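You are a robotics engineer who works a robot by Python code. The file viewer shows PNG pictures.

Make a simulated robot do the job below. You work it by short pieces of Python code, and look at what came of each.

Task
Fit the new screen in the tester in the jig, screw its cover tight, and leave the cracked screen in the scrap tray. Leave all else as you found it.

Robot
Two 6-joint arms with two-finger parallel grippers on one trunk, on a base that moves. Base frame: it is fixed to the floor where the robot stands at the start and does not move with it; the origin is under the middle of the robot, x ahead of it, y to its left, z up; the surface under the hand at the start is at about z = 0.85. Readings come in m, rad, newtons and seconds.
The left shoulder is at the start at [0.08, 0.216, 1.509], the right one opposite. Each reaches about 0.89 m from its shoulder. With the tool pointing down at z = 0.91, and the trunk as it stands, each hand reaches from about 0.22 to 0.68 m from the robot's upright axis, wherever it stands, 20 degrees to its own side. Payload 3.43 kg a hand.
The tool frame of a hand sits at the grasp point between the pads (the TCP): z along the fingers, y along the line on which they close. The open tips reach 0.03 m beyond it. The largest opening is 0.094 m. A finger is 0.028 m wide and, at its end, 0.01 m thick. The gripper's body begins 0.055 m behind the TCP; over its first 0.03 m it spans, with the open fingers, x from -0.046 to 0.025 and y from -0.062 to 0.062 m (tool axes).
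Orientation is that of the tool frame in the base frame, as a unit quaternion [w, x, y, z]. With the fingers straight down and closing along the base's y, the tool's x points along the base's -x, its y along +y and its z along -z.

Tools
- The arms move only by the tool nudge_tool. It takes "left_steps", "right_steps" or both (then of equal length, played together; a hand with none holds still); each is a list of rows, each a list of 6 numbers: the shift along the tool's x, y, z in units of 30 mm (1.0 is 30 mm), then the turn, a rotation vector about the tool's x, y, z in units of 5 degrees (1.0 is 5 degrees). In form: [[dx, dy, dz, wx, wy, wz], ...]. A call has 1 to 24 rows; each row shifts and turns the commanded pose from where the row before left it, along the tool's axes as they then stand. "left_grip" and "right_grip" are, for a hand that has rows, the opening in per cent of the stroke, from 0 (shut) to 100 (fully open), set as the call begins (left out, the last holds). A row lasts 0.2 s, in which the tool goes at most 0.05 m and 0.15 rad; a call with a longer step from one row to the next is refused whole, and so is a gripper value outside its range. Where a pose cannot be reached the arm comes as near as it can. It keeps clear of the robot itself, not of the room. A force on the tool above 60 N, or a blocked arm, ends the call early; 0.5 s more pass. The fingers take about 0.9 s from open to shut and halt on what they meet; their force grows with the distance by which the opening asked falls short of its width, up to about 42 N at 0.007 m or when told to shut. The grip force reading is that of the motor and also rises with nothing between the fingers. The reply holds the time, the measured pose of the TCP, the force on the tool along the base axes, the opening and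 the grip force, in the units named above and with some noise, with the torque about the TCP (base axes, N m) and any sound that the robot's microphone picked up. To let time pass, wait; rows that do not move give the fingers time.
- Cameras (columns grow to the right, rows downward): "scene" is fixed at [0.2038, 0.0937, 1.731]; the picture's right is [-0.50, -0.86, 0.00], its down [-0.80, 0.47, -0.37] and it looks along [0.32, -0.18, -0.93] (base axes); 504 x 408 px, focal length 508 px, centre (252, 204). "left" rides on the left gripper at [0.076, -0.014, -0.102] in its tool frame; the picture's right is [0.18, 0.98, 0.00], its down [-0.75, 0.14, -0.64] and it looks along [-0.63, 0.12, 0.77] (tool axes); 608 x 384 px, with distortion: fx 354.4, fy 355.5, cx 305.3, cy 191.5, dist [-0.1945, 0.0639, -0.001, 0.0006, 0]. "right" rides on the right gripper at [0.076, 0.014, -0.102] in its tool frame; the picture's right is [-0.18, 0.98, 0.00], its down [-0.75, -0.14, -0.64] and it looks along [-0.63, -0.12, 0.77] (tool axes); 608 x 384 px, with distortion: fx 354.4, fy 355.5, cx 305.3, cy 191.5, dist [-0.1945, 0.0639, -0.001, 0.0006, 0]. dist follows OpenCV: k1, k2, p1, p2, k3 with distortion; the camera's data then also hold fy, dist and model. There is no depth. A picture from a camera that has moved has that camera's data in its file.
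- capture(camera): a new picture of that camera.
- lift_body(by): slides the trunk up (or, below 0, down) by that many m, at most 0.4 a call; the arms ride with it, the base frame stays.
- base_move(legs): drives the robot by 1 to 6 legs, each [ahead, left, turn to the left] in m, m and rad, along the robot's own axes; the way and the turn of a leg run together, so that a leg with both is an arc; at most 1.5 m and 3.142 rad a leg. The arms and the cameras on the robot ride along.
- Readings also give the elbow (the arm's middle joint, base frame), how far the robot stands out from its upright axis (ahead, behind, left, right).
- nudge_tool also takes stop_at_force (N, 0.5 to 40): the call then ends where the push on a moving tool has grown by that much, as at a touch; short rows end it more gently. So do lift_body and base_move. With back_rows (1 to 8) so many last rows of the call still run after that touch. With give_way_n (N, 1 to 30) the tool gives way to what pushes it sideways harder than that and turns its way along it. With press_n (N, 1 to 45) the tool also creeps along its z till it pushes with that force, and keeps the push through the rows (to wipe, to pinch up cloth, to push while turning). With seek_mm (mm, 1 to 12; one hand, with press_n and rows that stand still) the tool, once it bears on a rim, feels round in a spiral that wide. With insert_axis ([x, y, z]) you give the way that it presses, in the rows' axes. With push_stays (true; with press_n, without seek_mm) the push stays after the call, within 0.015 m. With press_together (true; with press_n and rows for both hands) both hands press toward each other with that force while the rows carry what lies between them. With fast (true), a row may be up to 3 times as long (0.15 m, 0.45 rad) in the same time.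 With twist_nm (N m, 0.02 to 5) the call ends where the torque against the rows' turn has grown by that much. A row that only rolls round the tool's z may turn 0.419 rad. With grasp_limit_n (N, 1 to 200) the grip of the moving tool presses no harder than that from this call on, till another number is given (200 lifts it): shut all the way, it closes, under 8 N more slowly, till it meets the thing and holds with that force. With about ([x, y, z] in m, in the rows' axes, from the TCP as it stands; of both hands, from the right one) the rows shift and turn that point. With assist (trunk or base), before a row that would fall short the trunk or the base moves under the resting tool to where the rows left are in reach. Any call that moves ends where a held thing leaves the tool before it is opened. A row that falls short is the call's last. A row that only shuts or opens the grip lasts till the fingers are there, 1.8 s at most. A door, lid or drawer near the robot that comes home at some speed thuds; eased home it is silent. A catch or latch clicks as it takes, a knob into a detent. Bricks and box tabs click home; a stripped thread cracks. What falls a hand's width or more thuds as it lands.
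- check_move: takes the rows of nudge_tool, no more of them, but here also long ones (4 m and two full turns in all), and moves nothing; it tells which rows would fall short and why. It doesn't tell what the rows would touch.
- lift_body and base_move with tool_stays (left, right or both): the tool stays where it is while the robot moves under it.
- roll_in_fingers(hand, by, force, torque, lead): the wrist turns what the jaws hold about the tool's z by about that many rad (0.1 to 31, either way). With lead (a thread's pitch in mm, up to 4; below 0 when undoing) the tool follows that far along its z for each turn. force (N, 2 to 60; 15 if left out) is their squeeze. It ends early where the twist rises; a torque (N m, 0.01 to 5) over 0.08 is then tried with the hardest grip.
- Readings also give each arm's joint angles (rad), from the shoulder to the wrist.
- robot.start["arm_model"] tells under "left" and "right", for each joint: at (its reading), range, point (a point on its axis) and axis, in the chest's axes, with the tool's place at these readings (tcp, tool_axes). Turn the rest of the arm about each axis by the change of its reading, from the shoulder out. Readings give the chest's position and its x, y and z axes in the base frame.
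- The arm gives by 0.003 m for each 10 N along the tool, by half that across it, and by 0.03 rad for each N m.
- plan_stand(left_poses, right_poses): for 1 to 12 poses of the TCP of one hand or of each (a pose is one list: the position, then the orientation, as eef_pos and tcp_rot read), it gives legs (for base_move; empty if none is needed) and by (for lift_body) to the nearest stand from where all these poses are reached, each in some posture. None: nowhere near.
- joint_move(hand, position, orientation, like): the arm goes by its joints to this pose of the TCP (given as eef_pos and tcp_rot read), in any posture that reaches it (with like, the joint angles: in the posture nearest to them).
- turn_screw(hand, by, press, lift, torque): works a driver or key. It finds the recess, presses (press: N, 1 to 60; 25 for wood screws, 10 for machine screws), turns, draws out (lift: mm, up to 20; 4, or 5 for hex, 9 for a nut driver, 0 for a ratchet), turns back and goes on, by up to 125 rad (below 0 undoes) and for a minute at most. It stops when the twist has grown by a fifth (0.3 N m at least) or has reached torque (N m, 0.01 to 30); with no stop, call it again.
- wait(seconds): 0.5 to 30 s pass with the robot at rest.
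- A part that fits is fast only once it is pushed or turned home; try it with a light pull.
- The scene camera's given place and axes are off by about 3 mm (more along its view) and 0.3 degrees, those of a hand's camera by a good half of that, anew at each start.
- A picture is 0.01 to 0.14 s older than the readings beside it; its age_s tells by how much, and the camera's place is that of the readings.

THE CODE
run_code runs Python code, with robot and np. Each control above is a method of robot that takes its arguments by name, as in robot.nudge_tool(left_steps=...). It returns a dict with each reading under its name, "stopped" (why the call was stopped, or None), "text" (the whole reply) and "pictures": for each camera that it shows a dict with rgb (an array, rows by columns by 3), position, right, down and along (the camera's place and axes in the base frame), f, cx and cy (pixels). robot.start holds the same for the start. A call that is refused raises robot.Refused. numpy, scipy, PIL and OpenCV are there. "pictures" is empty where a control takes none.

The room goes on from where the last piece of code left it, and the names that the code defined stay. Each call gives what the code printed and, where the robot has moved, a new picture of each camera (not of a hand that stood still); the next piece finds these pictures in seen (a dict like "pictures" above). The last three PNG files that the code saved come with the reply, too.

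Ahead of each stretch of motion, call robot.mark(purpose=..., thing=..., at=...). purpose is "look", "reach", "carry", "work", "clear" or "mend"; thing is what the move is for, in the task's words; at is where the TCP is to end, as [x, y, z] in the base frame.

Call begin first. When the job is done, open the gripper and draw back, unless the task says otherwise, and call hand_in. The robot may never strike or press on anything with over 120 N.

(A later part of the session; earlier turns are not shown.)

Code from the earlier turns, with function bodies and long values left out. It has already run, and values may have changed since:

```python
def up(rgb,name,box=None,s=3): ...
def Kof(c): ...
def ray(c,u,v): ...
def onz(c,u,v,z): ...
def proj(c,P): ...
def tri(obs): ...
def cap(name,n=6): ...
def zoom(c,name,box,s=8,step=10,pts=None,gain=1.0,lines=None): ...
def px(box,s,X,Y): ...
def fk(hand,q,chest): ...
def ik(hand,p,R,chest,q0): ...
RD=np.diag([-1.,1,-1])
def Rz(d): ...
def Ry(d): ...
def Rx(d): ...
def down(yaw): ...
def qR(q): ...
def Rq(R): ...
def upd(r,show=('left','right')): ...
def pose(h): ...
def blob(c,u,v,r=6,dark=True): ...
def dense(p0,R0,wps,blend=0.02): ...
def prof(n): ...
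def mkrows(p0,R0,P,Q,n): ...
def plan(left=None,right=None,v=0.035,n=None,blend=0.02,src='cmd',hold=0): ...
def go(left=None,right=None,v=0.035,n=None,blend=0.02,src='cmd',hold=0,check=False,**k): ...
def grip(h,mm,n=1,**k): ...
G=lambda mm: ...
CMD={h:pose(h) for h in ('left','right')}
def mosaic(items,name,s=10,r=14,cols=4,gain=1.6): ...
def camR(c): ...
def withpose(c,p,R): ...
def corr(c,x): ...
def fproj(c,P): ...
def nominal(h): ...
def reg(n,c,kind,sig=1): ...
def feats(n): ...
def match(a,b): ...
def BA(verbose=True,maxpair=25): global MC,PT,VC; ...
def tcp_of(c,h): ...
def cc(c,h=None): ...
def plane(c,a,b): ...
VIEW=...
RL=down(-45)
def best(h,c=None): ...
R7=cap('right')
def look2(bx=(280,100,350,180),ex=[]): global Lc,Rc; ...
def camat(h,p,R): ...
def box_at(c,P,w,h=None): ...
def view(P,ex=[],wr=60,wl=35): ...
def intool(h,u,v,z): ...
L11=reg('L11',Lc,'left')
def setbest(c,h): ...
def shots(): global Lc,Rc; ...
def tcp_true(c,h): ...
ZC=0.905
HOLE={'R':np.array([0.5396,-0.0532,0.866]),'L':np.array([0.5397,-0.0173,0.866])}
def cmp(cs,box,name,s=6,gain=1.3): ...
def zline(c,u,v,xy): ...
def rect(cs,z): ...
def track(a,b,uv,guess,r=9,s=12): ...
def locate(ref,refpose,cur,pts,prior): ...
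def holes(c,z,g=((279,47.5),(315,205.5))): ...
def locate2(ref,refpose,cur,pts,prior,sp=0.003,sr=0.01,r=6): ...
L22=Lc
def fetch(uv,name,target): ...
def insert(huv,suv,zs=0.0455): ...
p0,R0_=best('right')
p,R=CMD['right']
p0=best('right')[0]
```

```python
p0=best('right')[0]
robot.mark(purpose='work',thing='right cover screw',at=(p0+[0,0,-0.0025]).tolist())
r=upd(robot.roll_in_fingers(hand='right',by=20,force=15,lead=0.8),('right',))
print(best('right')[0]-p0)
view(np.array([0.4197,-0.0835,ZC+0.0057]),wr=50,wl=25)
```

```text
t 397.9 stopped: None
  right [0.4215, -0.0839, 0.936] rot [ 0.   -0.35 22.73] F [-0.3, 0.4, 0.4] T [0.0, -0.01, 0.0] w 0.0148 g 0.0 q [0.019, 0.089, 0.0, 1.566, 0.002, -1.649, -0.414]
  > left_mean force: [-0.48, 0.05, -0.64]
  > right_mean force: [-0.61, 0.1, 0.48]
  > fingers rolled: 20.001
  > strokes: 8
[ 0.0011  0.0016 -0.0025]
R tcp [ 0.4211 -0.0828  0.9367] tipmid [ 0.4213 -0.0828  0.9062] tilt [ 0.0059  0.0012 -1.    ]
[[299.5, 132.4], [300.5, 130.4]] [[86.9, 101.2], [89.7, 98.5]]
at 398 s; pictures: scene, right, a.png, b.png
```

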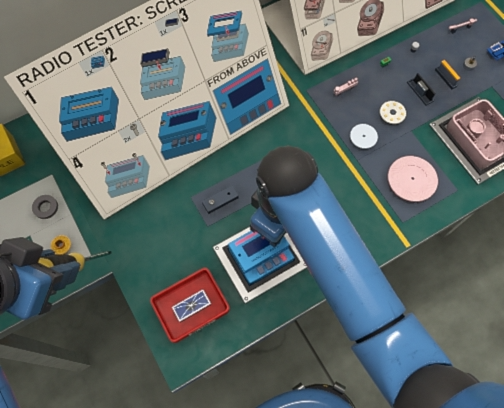

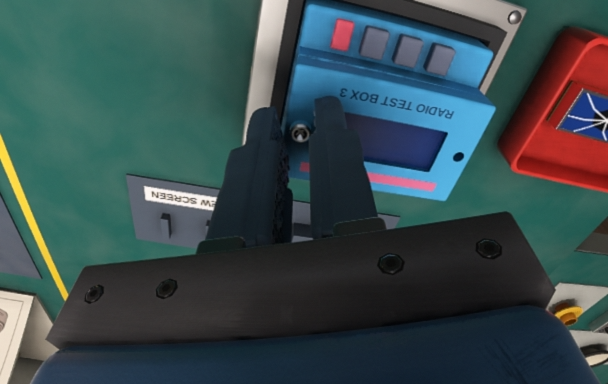

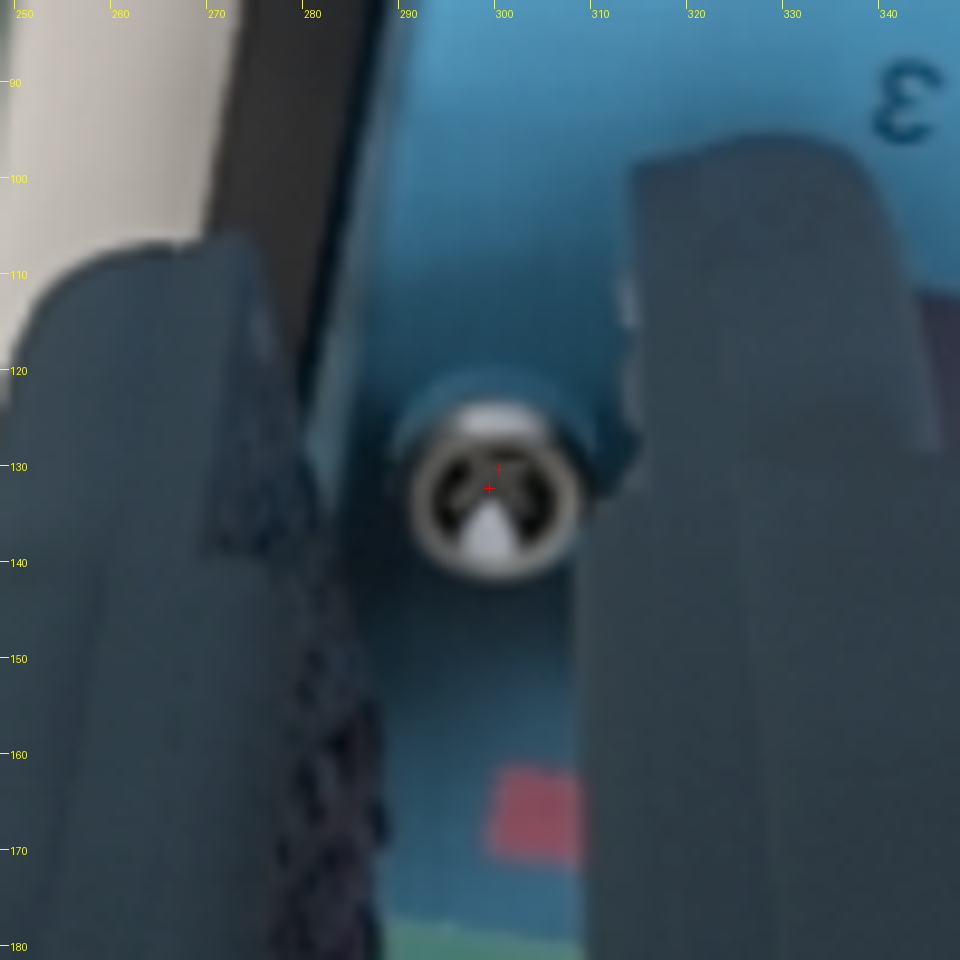

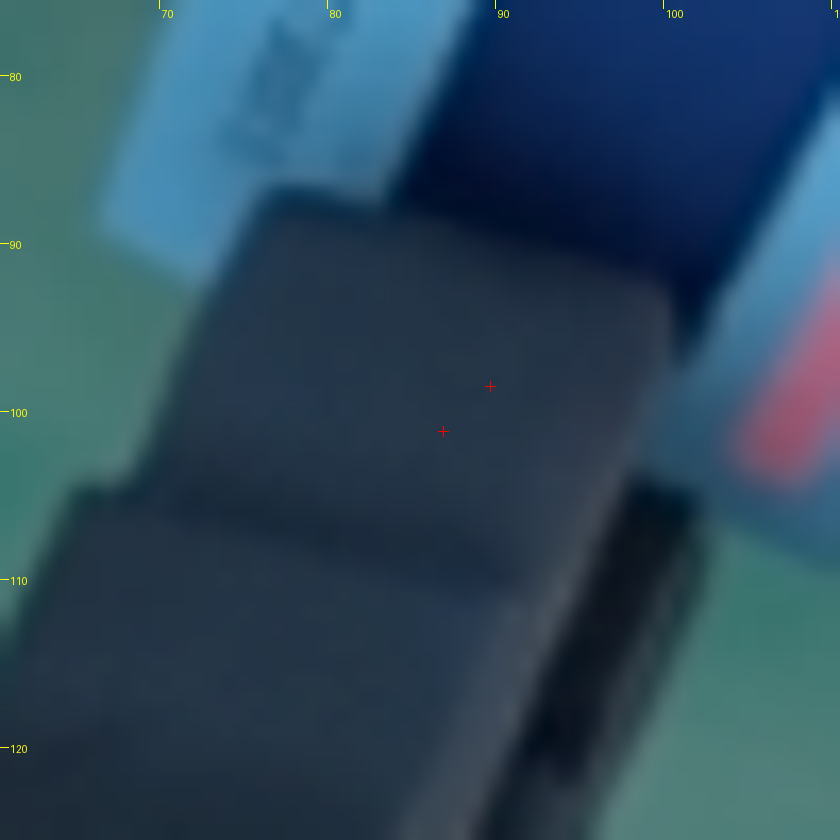

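```python
CH_L=onz(cc(Rc),*blob(Rc,458.5,157,8),ZC);print(CH_L)
CMD['right']=best('right');p,R=CMD['right']
pt=np.r_[HOLE['L'][:2]+[0.0004,0.0005],0.911]
robot.mark(purpose='reach',thing='left cover screw',at=[*HOLE['L'][:2].tolist(),0.898])
r=go(right=[(p+[0,0,0.022],R),((0.515,-0.03,0.955),down(82)),(pt+[0,0,0.015],down(90)),(pt,down(90))],v=0.035,blend=0.015,right_grip=G(19))
view(HOLE['L']+[0,0,0.0062],wr=50,wl=25)
cmp([L11,L22,Lc],(60,50,135,115),'b.png',6)
```

```text
[ 0.4195 -0.0071  0.905 ]
t 401.2 stopped: None
  right [0.5391, -0.0177, 0.9105] rot [ 0.13  0.13 90.16] F [0.8, 0.4, -0.1] T [-0.01, 0.03, -0.04] w 0.0189 g 0.0 q [-0.113, 0.499, 0.0, 0.89, 0.0, -1.393, -1.457]
  > right joints allow a turn about the tool's z of: [4.363, -1.396]
  err right [-1.  -0.9 -0.5] [0.   0.16 0.16]
R tcp [ 0.5388 -0.0178  0.9106] tipmid [ 0.5387 -0.0178  0.8801] tilt [-0.0021  0.0001 -1.    ]
[[298.6, 123.0], [300.5, 130.4]] [[207.9, 98.3], [205.6, 103.1]]
at 401 s; pictures: scene, right, a.png, b.png
```

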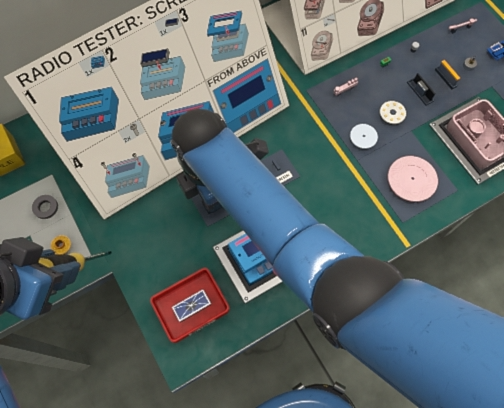

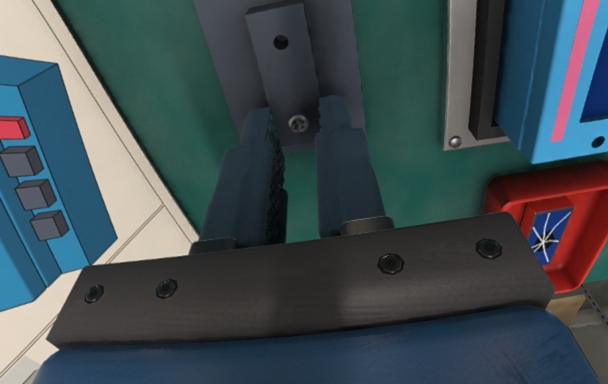

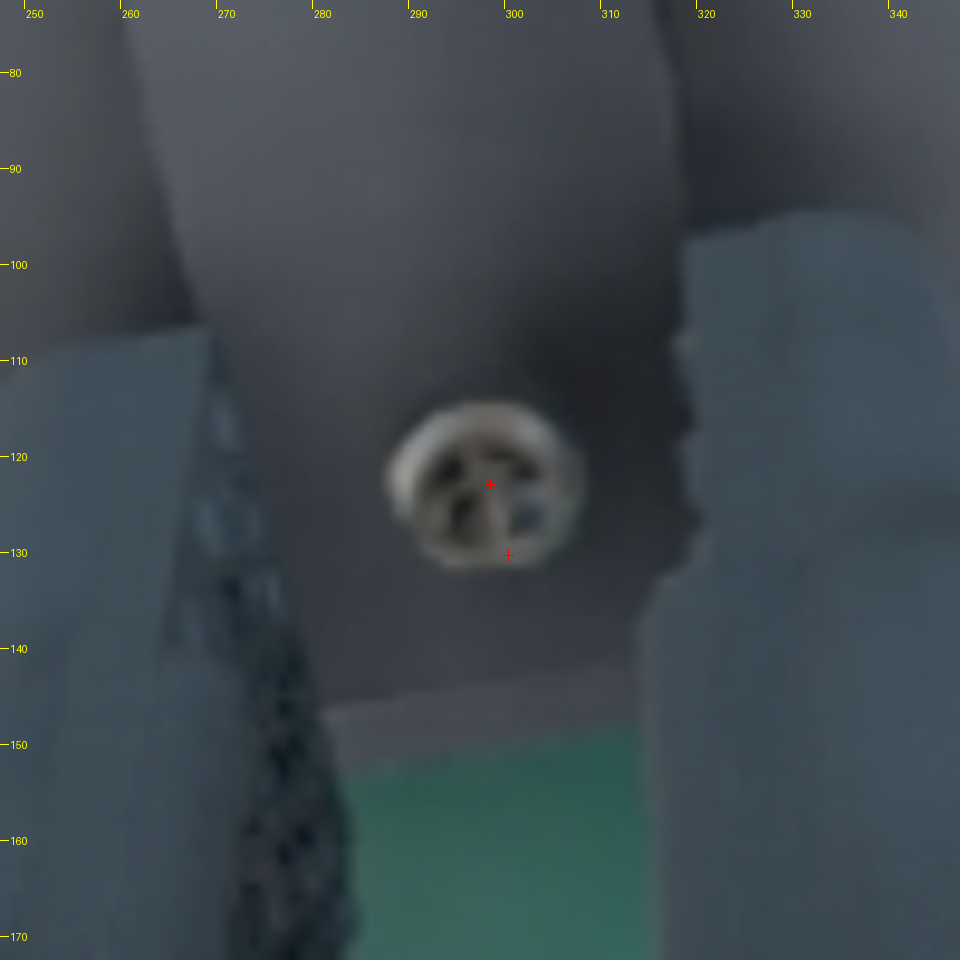

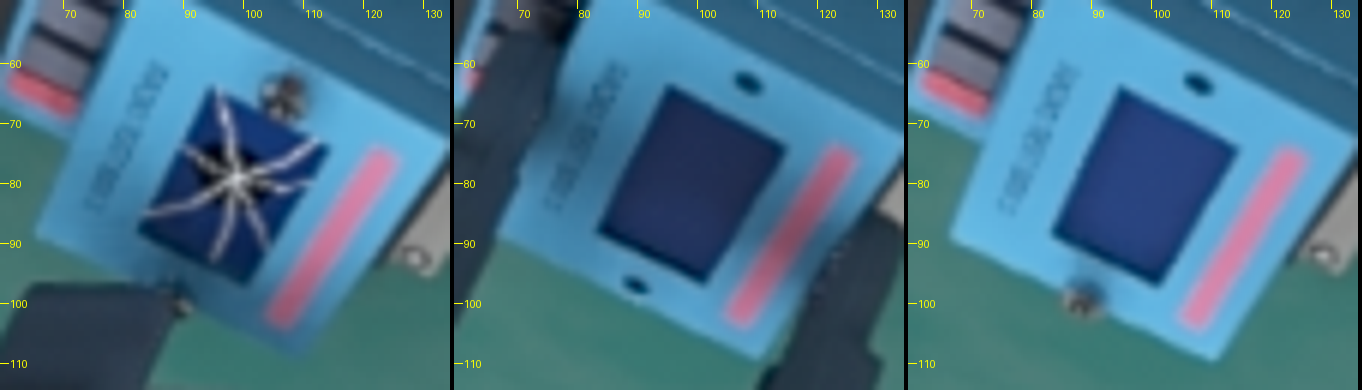

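```python
fetch((298.3,123.9),'left cover screw',np.array([0.4192,-0.0072,ZC]))
```

```text
[-0.0009 -0.0012  0.0382]
t 402.4 stopped: None
  right [0.5401, -0.0158, 0.8981] rot [ 0.13  0.13 90.  ] F [-0.7, 0.3, 0.4] T [0.0, 0.01, -0.02] w 0.0189 g 0.0 q [-0.115, 0.524, 0.0, 0.812, 0.0, -1.337, -1.452]
  > right joints allow a turn about the tool's z of: [4.363, -1.571]
  err right [-1.2  0.1 -0.5] [0.   0.16 0.  ]
t 404.5 stopped: None
  right [0.54, -0.0155, 0.8981] rot [ 0.13  0.13 90.  ] F [0.1, -0.5, 1.2] T [0.01, -0.01, 0.0] w 0.0076 g 31.9 q [-0.117, 0.525, 0.0, 0.81, 0.0, -1.337, -1.452]
  > left_mean force: [-0.12, -0.19, -0.74]
  > right_mean force: [0.09, 0.11, 0.16]
  > right joints allow a turn about the tool's z of: [4.363, -1.571]
(array([ 0.5404, -0.0156,  0.8989]), array([[-0.0015, -1.    , -0.0028],
       [-1.    ,  0.0015, -0.0003],
       [ 0.0003,  0.0028, -1.    ]]))
t 406.7 stopped: None
  right [0.4194, -0.008, 0.9543] rot [ 0.  0. 90.] F [-0.4, 0.5, -0.7] T [0.01, -0.02, 0.01] w 0.0076 g 32.0 q [-0.171, 0.103, 0.0, 1.609, 0.0, -1.71, -1.398]
  > right joints allow a turn about the tool's z of: [4.363, -1.571]
  err right [ 0.2 -0.8 -2.2] [0. 0. 0.]
R tcp [ 0.4191 -0.0082  0.955 ] tipmid [ 0.4191 -0.0082  0.9245] tilt [ 0.0004  0.0001 -1.    ]
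[[301.1, 111.6], [300.5, 130.4]] [[107.5, 63.7], [100.3, 78.6]]
at 407 s; pictures: scene, right, a.png, b.png
```

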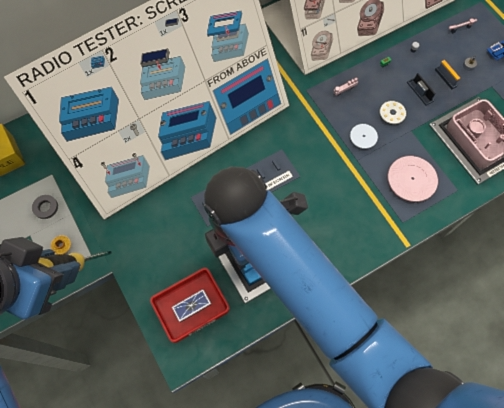

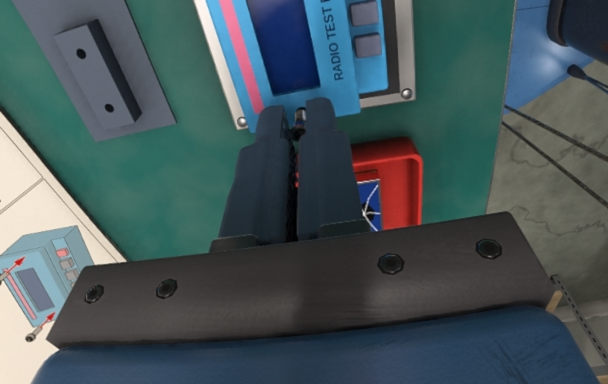

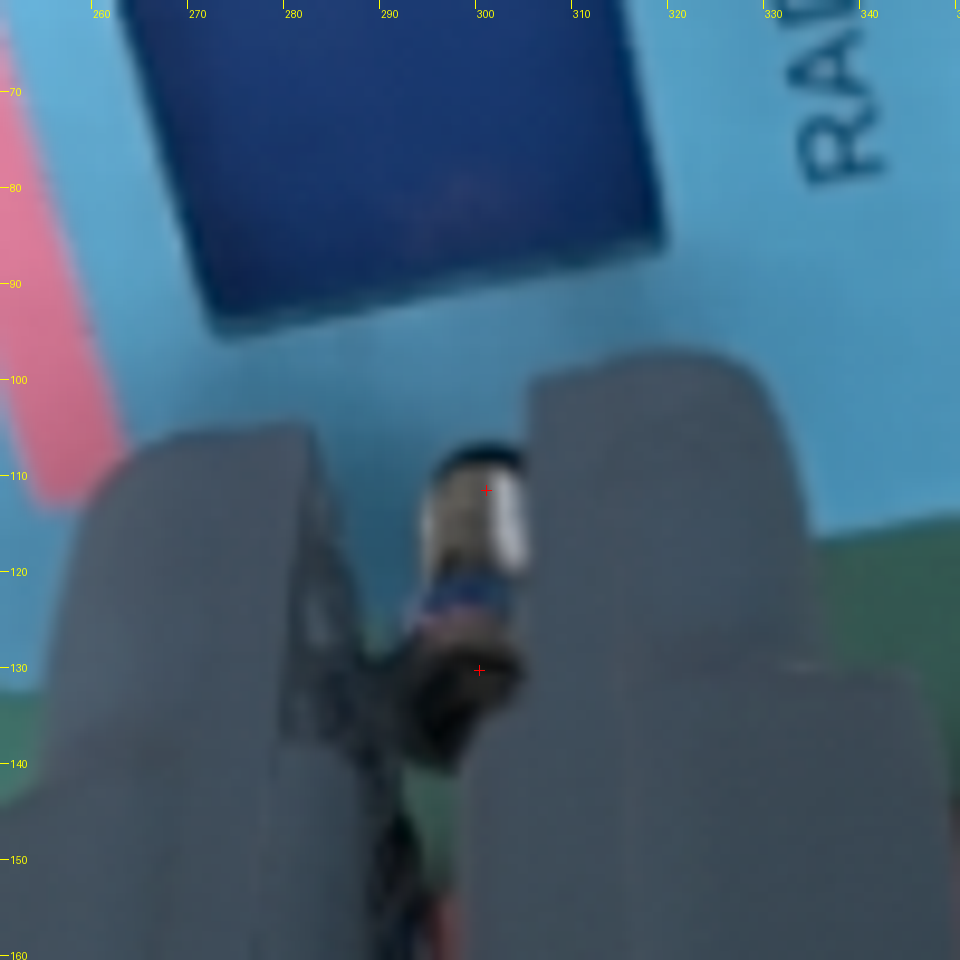

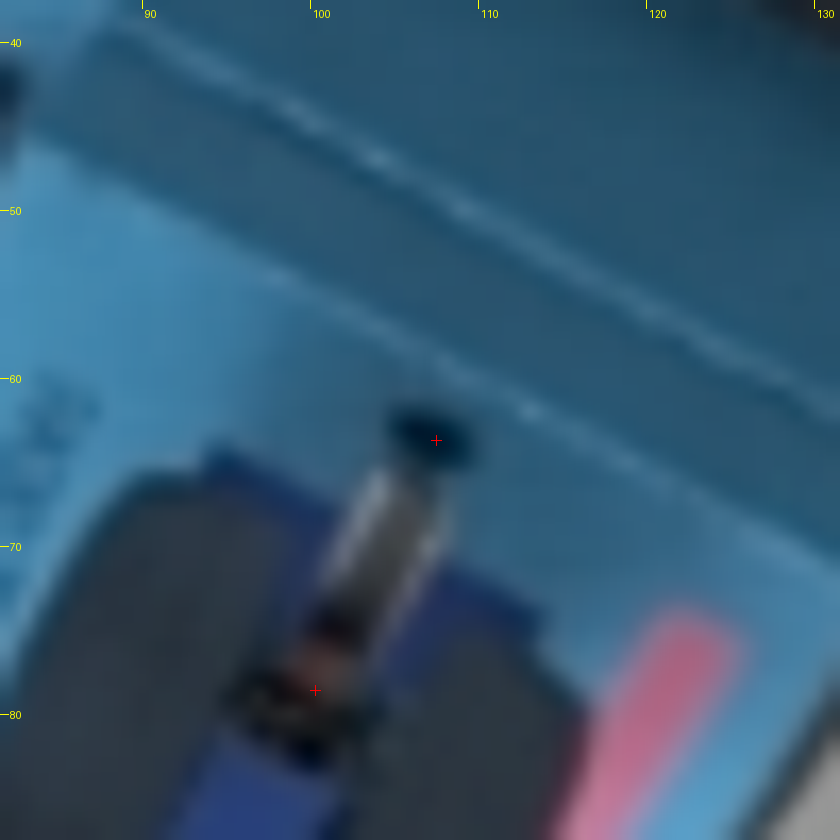

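```python
p0,R0_=best('right')
h=intool('right',301.2,111.9,p0[2]-ZC);s=intool('right',300.0,113.2,0.0462);d=R0_@(h-s);print(h,s,d)
CMD['right']=(p0,R0_)
r=go(right=[(p0+[d[0],d[1]*0.85,-0.002],R0_)],n=2)
print(best('right')[0]-p0)
robot.mark(purpose='work',thing='left cover screw',at=(p0+d+[0,0,-0.0115]).tolist())
r=upd(robot.nudge_tool(right_steps=[[0.]*6]*4,press_n=4,seek_mm=2),('right',))
print(best('right')[0]-p0)
view(np.array([0.4192,-0.0072,ZC]),wr=50,wl=25)
```

```text
[-0.0011 -0.      0.05  ] [ 0.0002 -0.0003  0.0462] [-0.0003  0.0014 -0.0038]
t 407.3 stopped: None
  right [0.4182, -0.0079, 0.9528] rot [ 0.  0. 90.] F [-0.4, -0.3, 0.0] T [-0.01, 0.0, 0.01] w 0.0076 g 32.2 q [-0.175, 0.103, 0.0, 1.604, 0.0, -1.707, -1.393]
  > right joints allow a turn about the tool's z of: [4.363, -1.571]
  err right [-0.7 -0.9 -0.2] [-0.    0.02  0.07]
[-0.0007  0.0011 -0.0013]
t 413.9 stopped: stopped in row 4 (right hand): it sank and bears again, or is held from two sides; the commanded pose is now the measured one
  right [0.4218, -0.0065, 0.9386] rot [ 0.64  0.13 90.  ] F [-2.3, 2.2, 2.0] T [0.02, 0.05, -0.01] w 0.0076 g 32.3 q [-0.173, 0.113, 0.0, 1.546, 0.005, -1.669, -1.396]
  > left_mean force: [0.07, -0.06, -0.82]
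  > right_mean force: [0.48, 0.39, 2.66]
  > right joints allow a turn about the tool's z of: [4.363, -1.571]
  > the right tool went since the first touch: [0.0014, -0.0003, 0.0002]
  > stopped in row 4 (right hand): it sank and bears again, or is held from two sides; the commanded pose is now the measured one
[ 0.0014  0.0018 -0.0153]
R tcp [ 0.4205 -0.0063  0.9397] tipmid [ 0.4202 -0.0062  0.9092] tilt [-0.0092  0.0044 -0.9999]
[[302.3, 123.2], [300.5, 130.4]] [[107.8, 63.4], [107.5, 66.4]]
at 414 s; pictures: scene, right, a.png, b.png
```

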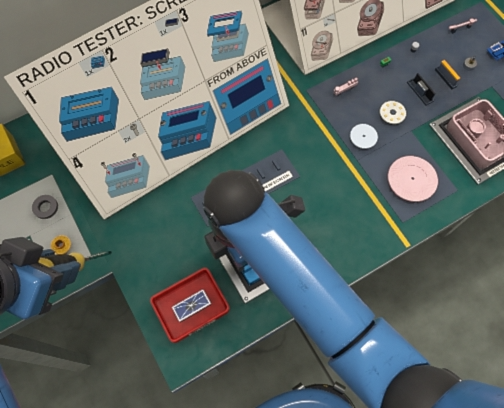

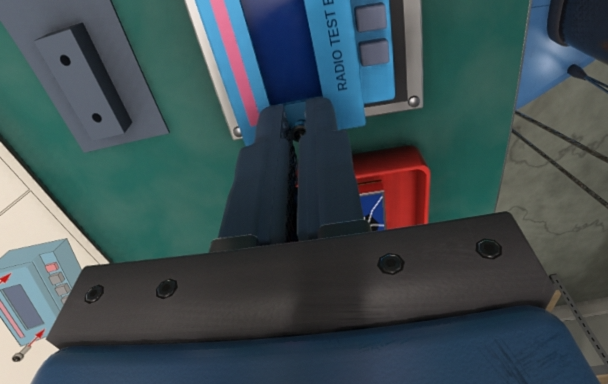

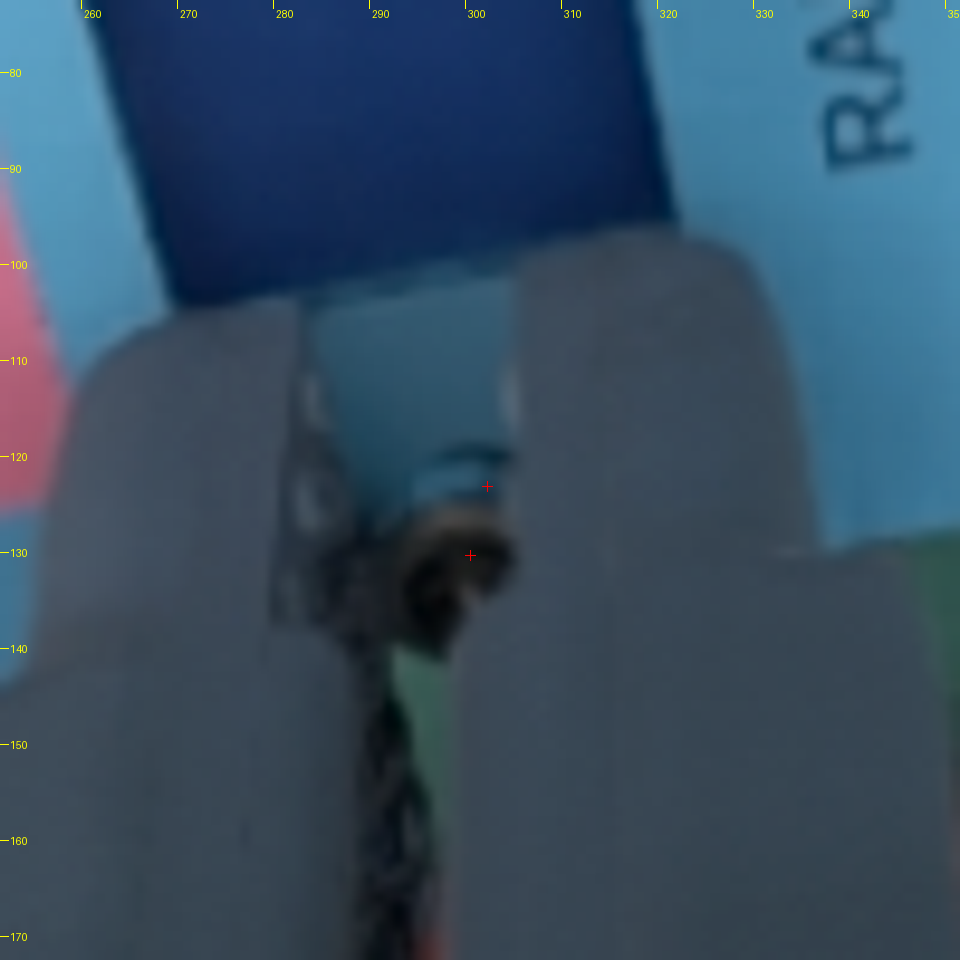

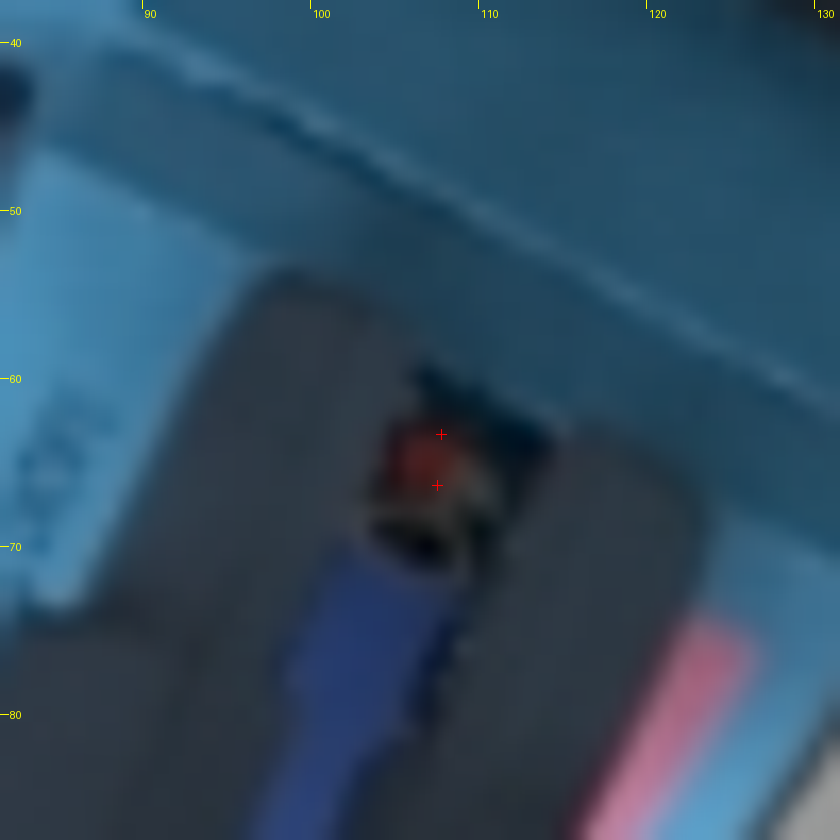

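```python
p0=best('right')[0]
robot.mark(purpose='work',thing='left cover screw',at=(p0+[0,0,-0.0027]).tolist())
r=upd(robot.roll_in_fingers(hand='right',by=21,force=15,lead=0.8),('right',))
print(best('right')[0]-p0)
view(np.array([0.4200,-0.0068,ZC+0.0057]),wr=50,wl=25)
```

```text
t 459.6 stopped: None
  right [0.4195, -0.0071, 0.9349] rot [ -0.35   0.93 -34.08] F [-0.4, 0.2, 0.1] T [0.04, -0.02, 0.03] w 0.0146 g 0.3 q [-0.171, 0.117, 0.0, 1.532, 0.0, -1.665, 0.766]
  > left_mean force: [-0.14, -0.25, -0.47]
  > right_mean force: [-0.15, 0.92, 0.52]
  > fingers rolled: 20.996
  > strokes: 8
[-0.001  -0.0016 -0.0032]
R tcp [ 0.4195 -0.008   0.9365] tipmid [ 0.419 -0.008  0.906] tilt [-0.0162 -0.0021 -0.9999]
[[304.0, 135.6], [300.5, 130.4]] [[106.7, 67.9], [107.1, 64.7]]
at 460 s; pictures: scene, right, a.png, b.png
```

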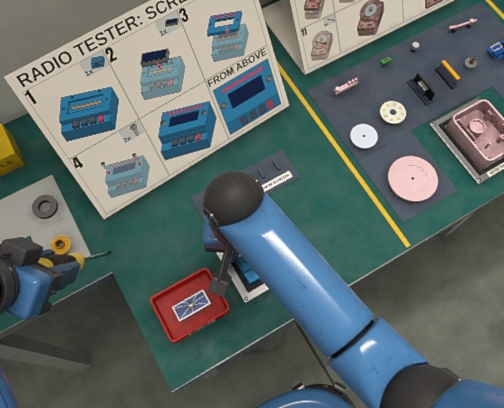

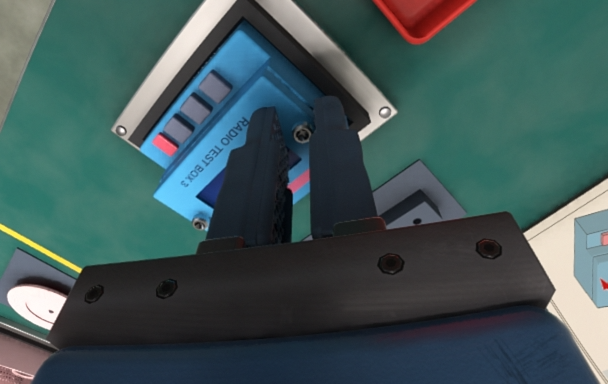

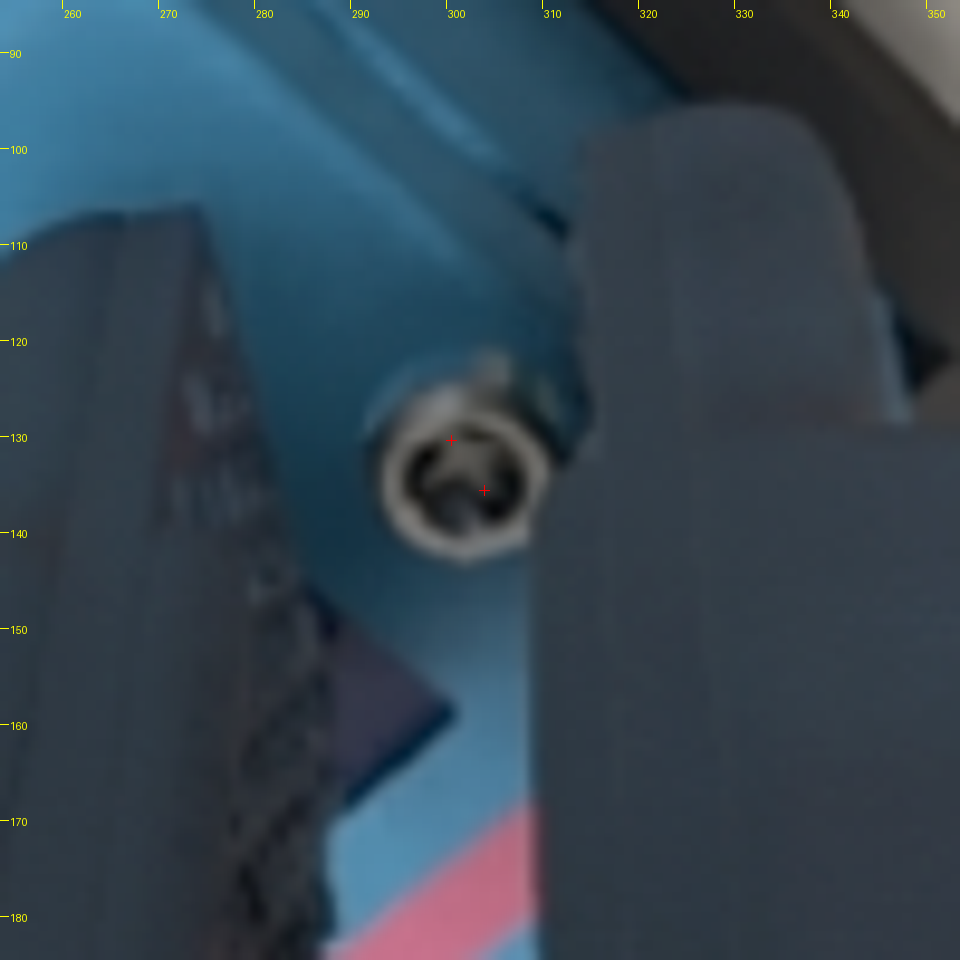

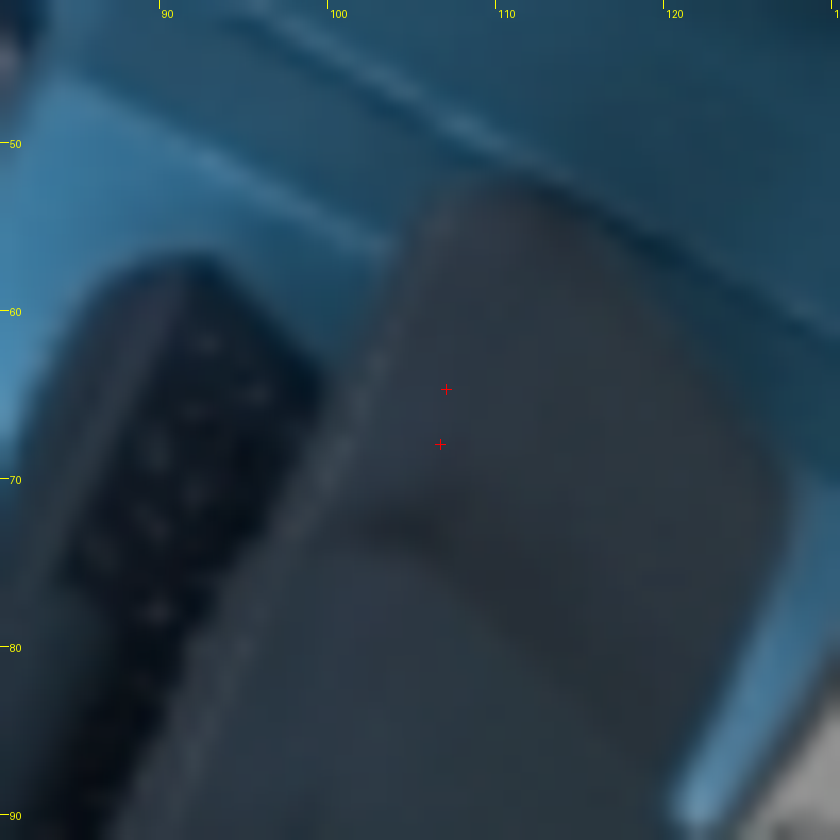

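```python
SL=onz(cc(Rc),302,134.5,0.9105);SR=onz(cc(Rc),199,225,0.9107);print(SL,SR)
TIP=np.array([0.0,-0.0019,0.1736])
CMD['right']=best('right');CMD['left']=best('left');p,R=CMD['right']
pt=np.array([0.4195,-0.0075,0.9107+0.009])-RL@TIP
a=dict(right=[(p+[0,0,0.025],R),VIEW],left=[(pt+[0.012,0.02,0.008],Rz(-46)@Ry(-2)@RD),(pt+[0,0,0.006],RL),(pt,RL)],blend=0.015,v=0.04)
e=go(**a,check=True)
print(np.array([p+R@TIP for p,R in e['left']]))
robot.mark(purpose='reach',thing='left cover screw',at=pt.tolist())
r=go(**a,right_grip=G(56))
look2((310,130,380,210),[SL,SL+[0,0,0.03]])
```

```text
[ 0.4191 -0.0071  0.9105] [ 0.4188 -0.0833  0.9107]
18 rows; every row is in reach
[[ 0.5196  0.1703  0.9282]
 [ 0.5158  0.1625  0.9276]
 [ 0.5101  0.1508  0.9268]
 [ 0.5044  0.1391  0.9261]
 [ 0.4986  0.1274  0.9256]
 [ 0.4927  0.1157  0.9252]
 [ 0.4867  0.104   0.9249]
 [ 0.4807  0.0923  0.9247]
 [ 0.4746  0.0806  0.9247]
 [ 0.4684  0.0689  0.9249]
 [ 0.4622  0.0572  0.9252]
 [ 0.4559  0.0455  0.9256]
 [ 0.4496  0.0337  0.9261]
 [ 0.4432  0.0219  0.9268]
 [ 0.4362  0.0103  0.9274]
 [ 0.4266 -0.0006  0.9263]
 [ 0.4212 -0.0058  0.9228]
 [ 0.4195 -0.0075  0.9197]]
t 463.5 stopped: None
  left [0.4205, -0.0052, 1.0926] rot [ -0.24   0.   -45.03] F [0.0, -0.2, -0.9] T [0.03, 0.0, -0.03] w 0.0297 g 42.3 q [-0.745, 0.553, 0.0, 1.382, 0.003, -1.934, -0.042]
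  right [0.3994, -0.175, 0.9727] rot [ 23.75 -29.66  75.28] F [-0.2, 0.1, -0.6] T [0.0, 0.01, -0.02] w 0.056 g 0.1 q [0.56, 0.134, 0.0, 1.51, 0.597, -1.826, -1.819]
  > left joints allow a turn about the tool's z of: [2.967, -2.967]
  > right joints allow a turn about the tool's z of: [4.712, -1.047]
  err left [-0.3  1.  -0.7] [-0.21  0.09 -0.03]
  err right [-0.6  0.  -2.3] [ 0.17 -0.19 -0.15]
tip [ 0.4197 -0.0073  0.9196]
[[344.8349 168.2922]
 [344.1758 158.3164]
 [348.9869 191.7206]] [[302.1892  35.5266]
 [302.1041  31.5432]
 [301.5656  42.6854]]
at 464 s; pictures: scene, right, left, a.png, b.png
```

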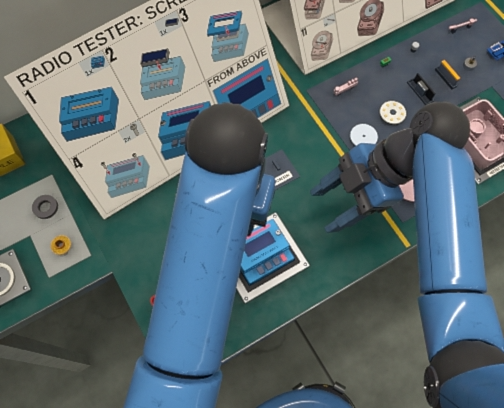

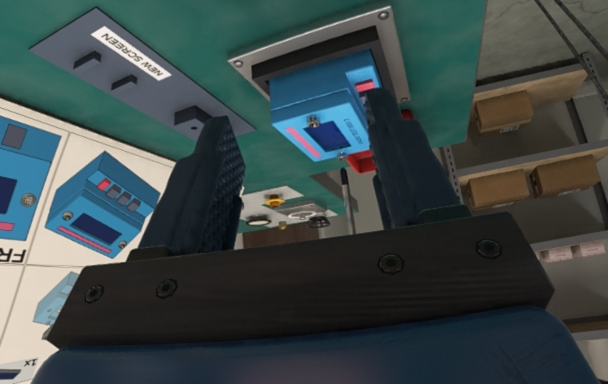

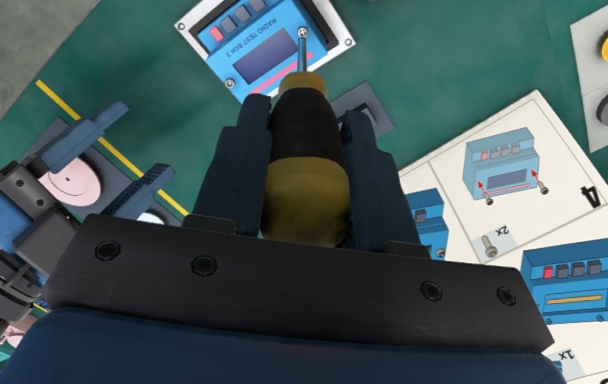

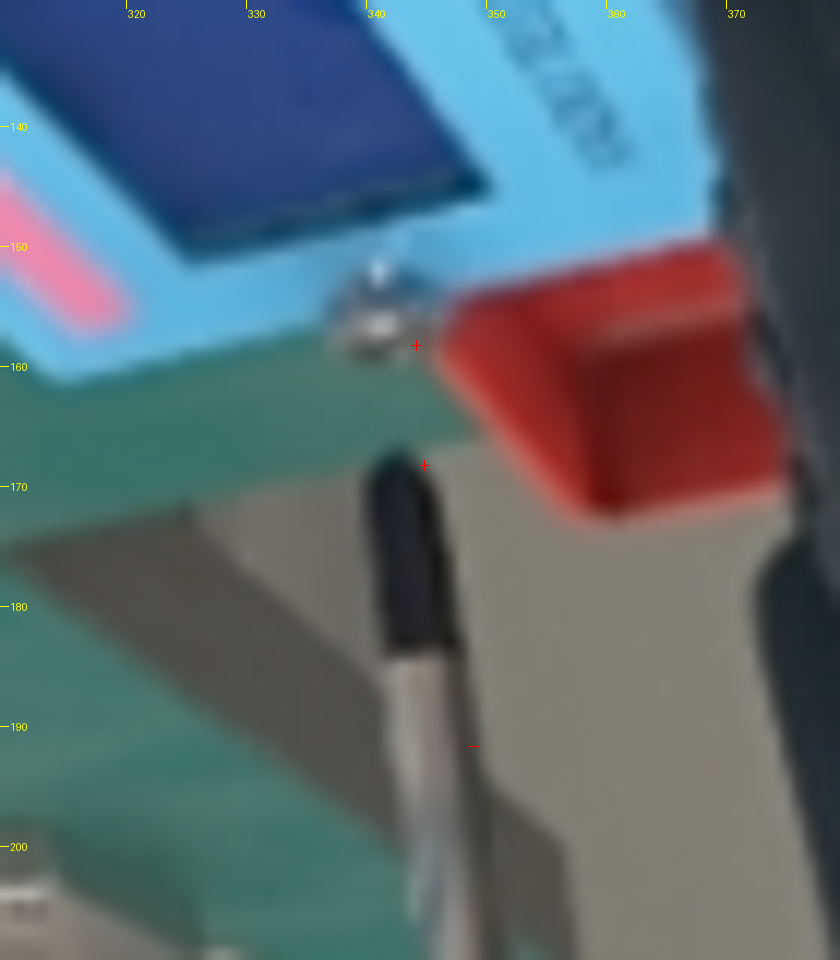

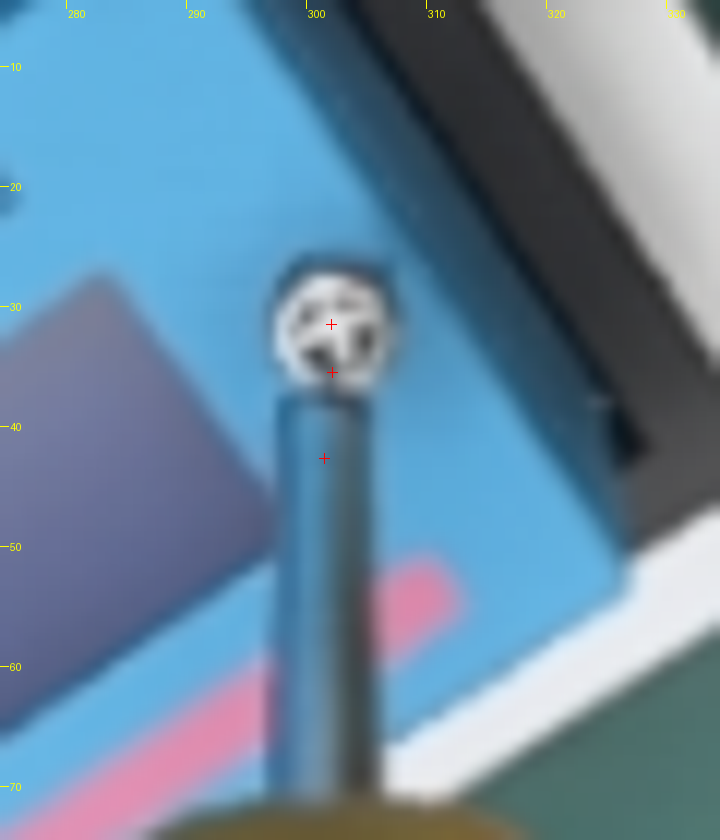

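```python
R23=Rc
robot.mark(purpose='work',thing='left cover screw',at=(CMD['left'][0]+[0,0,-0.012]).tolist())
r=upd(robot.turn_screw(hand='left',by=25,press=10,lift=4,torque=0.8),('left',))
look2((310,130,380,210))
```

```text
t 511.7 stopped: None
  left [0.4171, -0.0056, 1.0854] rot [   0.84   -1.17 -166.55] F [0.1, 0.3, 0.1] T [-0.02, -0.05, 0.01] w 0.0297 g 42.2 q [-0.75, 0.529, 0.0, 1.4, 0.002, -1.911, -2.155]
  > turned: 10.786
tip [ 0.4186 -0.006   0.9122]
[[344.1942 158.9663]] [[301.0452  35.2806]]
at 512 s; pictures: scene, left, a.png, b.png
```

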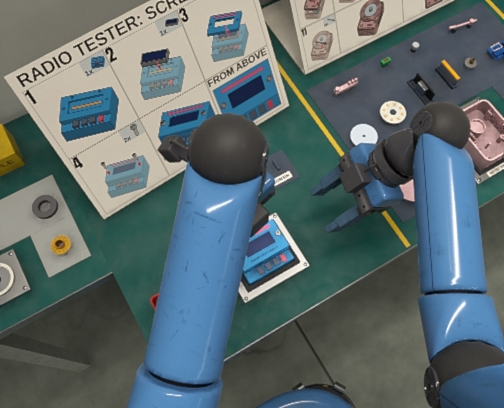

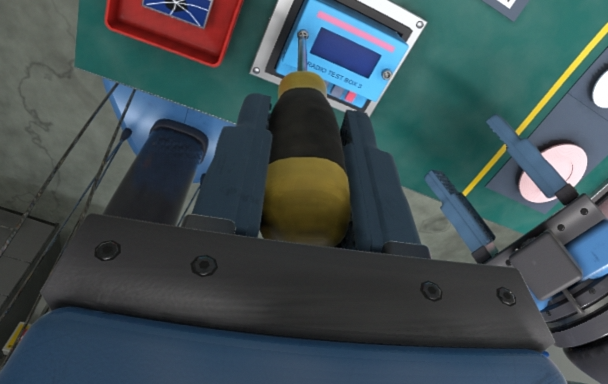

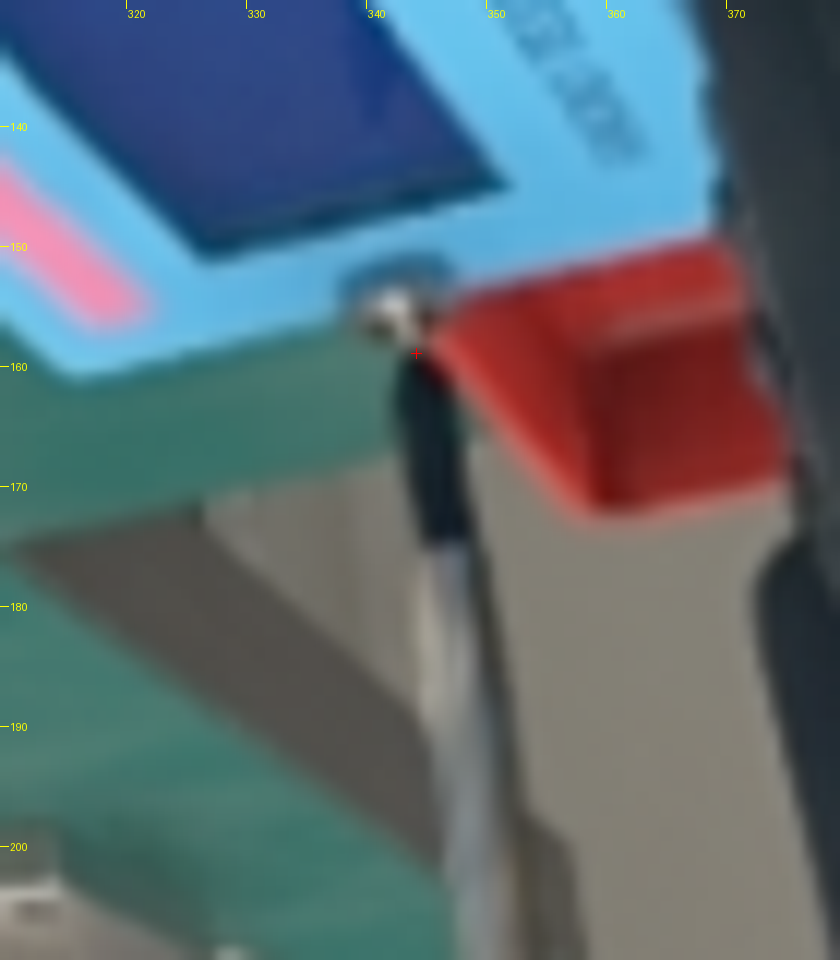

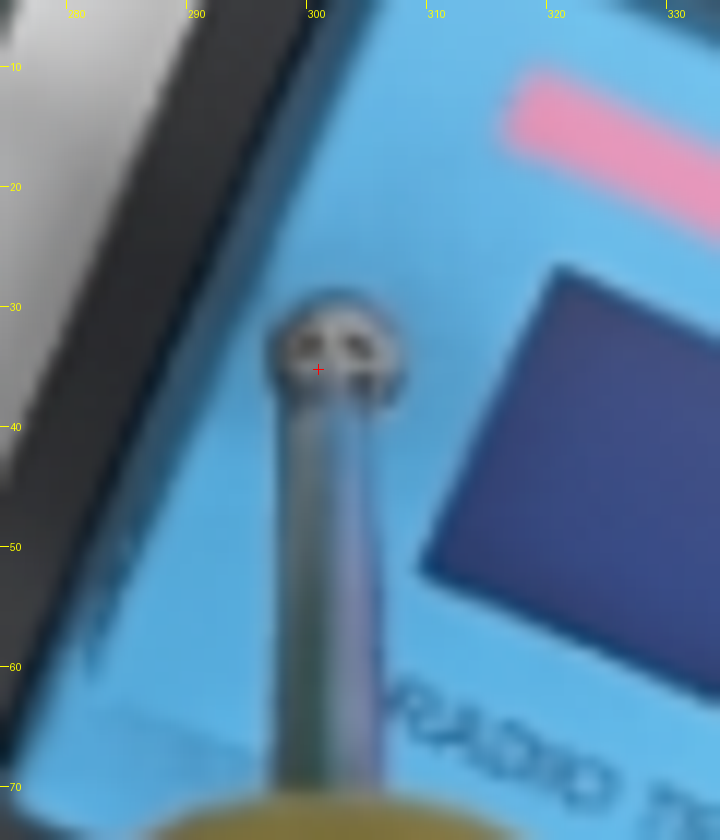

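```python
print(r['text']);print([k for k in r])
cmp([R7,R23,Rc],(325,138,360,170),'a.png',13,1.2)
```

```text
time_s: 511.7
left_eef_pos: [0.4171, -0.0056, 1.0854]
left_tcp_rot: [0.007, 0.993, 0.117, 0.005]
left_force: [0.1, 0.3, 0.1]
left_wrist_torque: [-0.02, -0.05, 0.01]
left_gripper_width: 0.0297
left_finger_force: 42.2
left_joint angles: [-0.75, 0.529, 0.0, 1.4, 0.002, -1.911, -2.155]
left_elbow: [0.1878, 0.2091, 1.2155]
right_eef_pos: [0.3995, -0.1751, 0.9732]
right_tcp_rot: [0.237, -0.598, 0.742, 0.189]
right_force: [0.2, 0.6, 0.3]
right_wrist_torque: [0.02, 0.02, 0.02]
right_gripper_width: 0.056
right_finger_force: 0.1
right_joint angles: [0.559, 0.133, 0.0, 1.515, 0.597, -1.827, -1.815]
right_elbow: [0.1037, -0.1196, 1.1544]
trunk travel left (down, up): [-0.84, 0.0]
robot x, y, heading: [-0.0483, 0.1406, 0.001]
stands out: [0.565, 0.385, 0.353, 0.495]
chest position: [-0.0485, 0.14, 1.5093]
chest axes: [[1.0, 0.0004, -0.0005], [-0.0004, 1.0, 0.0003], [0.0005, -0.0003, 1.0]]
turned: 10.786
['stopped', 'text', 'time_s', 'left_eef_pos', 'left_tcp_rot', 'left_force', 'left_wrist_torque', 'left_gripper_width', 'left_finger_force', 'left_joint angles', 'left_elbow', 'right_eef_pos', 'right_tcp_rot', 'right_force', 'right_wrist_torque', 'right_gripper_width', 'right_finger_force', 'right_joint angles', 'right_elbow', 'trunk travel left (down, up)', 'robot x, y, heading', 'stands out', 'chest position', 'chest axes', 'turned', 'pictures']
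at 512 s; pictures: a.png
```

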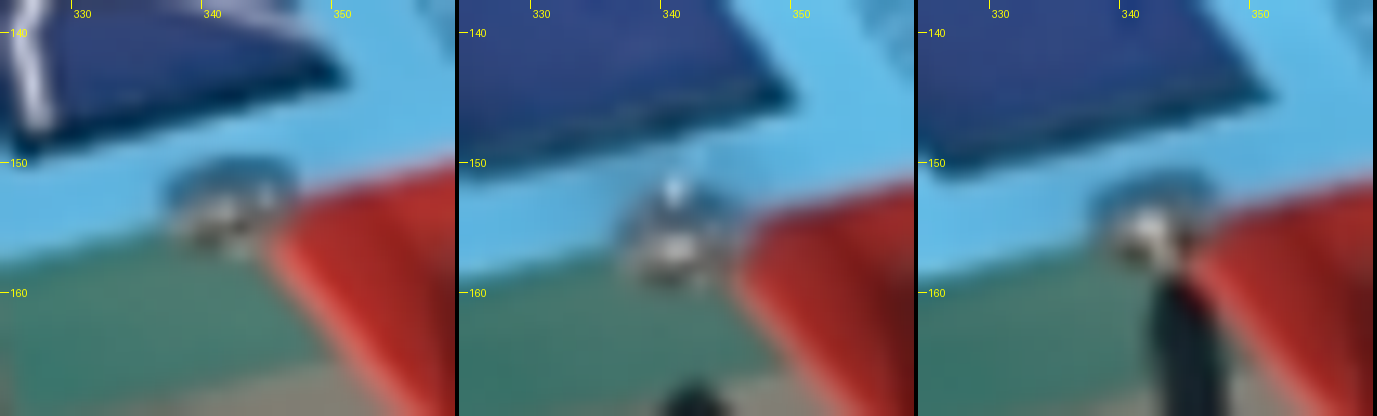

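```python
tp,e1=tri([(cc(Rc),344.7,158.0),(cc(Lc),301.7,35.6)]);sp,e2=tri([(cc(Rc),343.1,156.4),(cc(Lc),302.4,34.7)])
print(tp,sp,tp-sp)
p,R=best('left');CMD['left']=(p,R)
yaw=np.degrees(np.arctan2(-R[1,0],-R[0,0]));Rn=down(yaw)
tipn=p+R@TIP+(sp-tp)+[0,0,0.005]
r=go(left=[(tipn-Rn@TIP,Rn)],n=2)
robot.mark(purpose='work',thing='left cover screw',at=(CMD['left'][0]+[0,0,-0.008]).tolist())
r=upd(robot.turn_screw(hand='left',by=10,press=10,lift=4,torque=0.8),('left',))
look2((310,130,380,210))
```

```text
[ 0.4182 -0.0066  0.9116] [ 0.419  -0.007   0.9101] [-0.0008  0.0005  0.0015]
t 512.4 stopped: None
  left [0.4206, -0.0076, 1.0893] rot [  -0.17   -0.34 -166.45] F [-0.1, -0.4, -0.9] T [-0.02, 0.01, 0.01] w 0.0297 g 42.1 q [-0.747, 0.553, 0.0, 1.372, 0.005, -1.923, -2.157]
  > left joints allow a turn about the tool's z of: [0.698, -5.061]
  err left [0.7 0.7 0. ] [-0.24  0.09  0.05]
t 532.1 stopped: the twist has grown
  left [0.4196, -0.0087, 1.0804] rot [  0.52   0.13 -98.27] F [-1.0, -0.2, 0.4] T [0.05, 0.17, 0.03] w 0.0298 g 41.7 q [-0.756, 0.548, 0.0, 1.351, -0.009, -1.899, -0.963]
  > turned: 1.501
  > stopped: the twist has grown
tip [ 0.4191 -0.0071  0.9073]
[[342.6161 153.3048]] [[301.0909  36.5361]]
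at 532 s; pictures: scene, left, a.png, b.png
```

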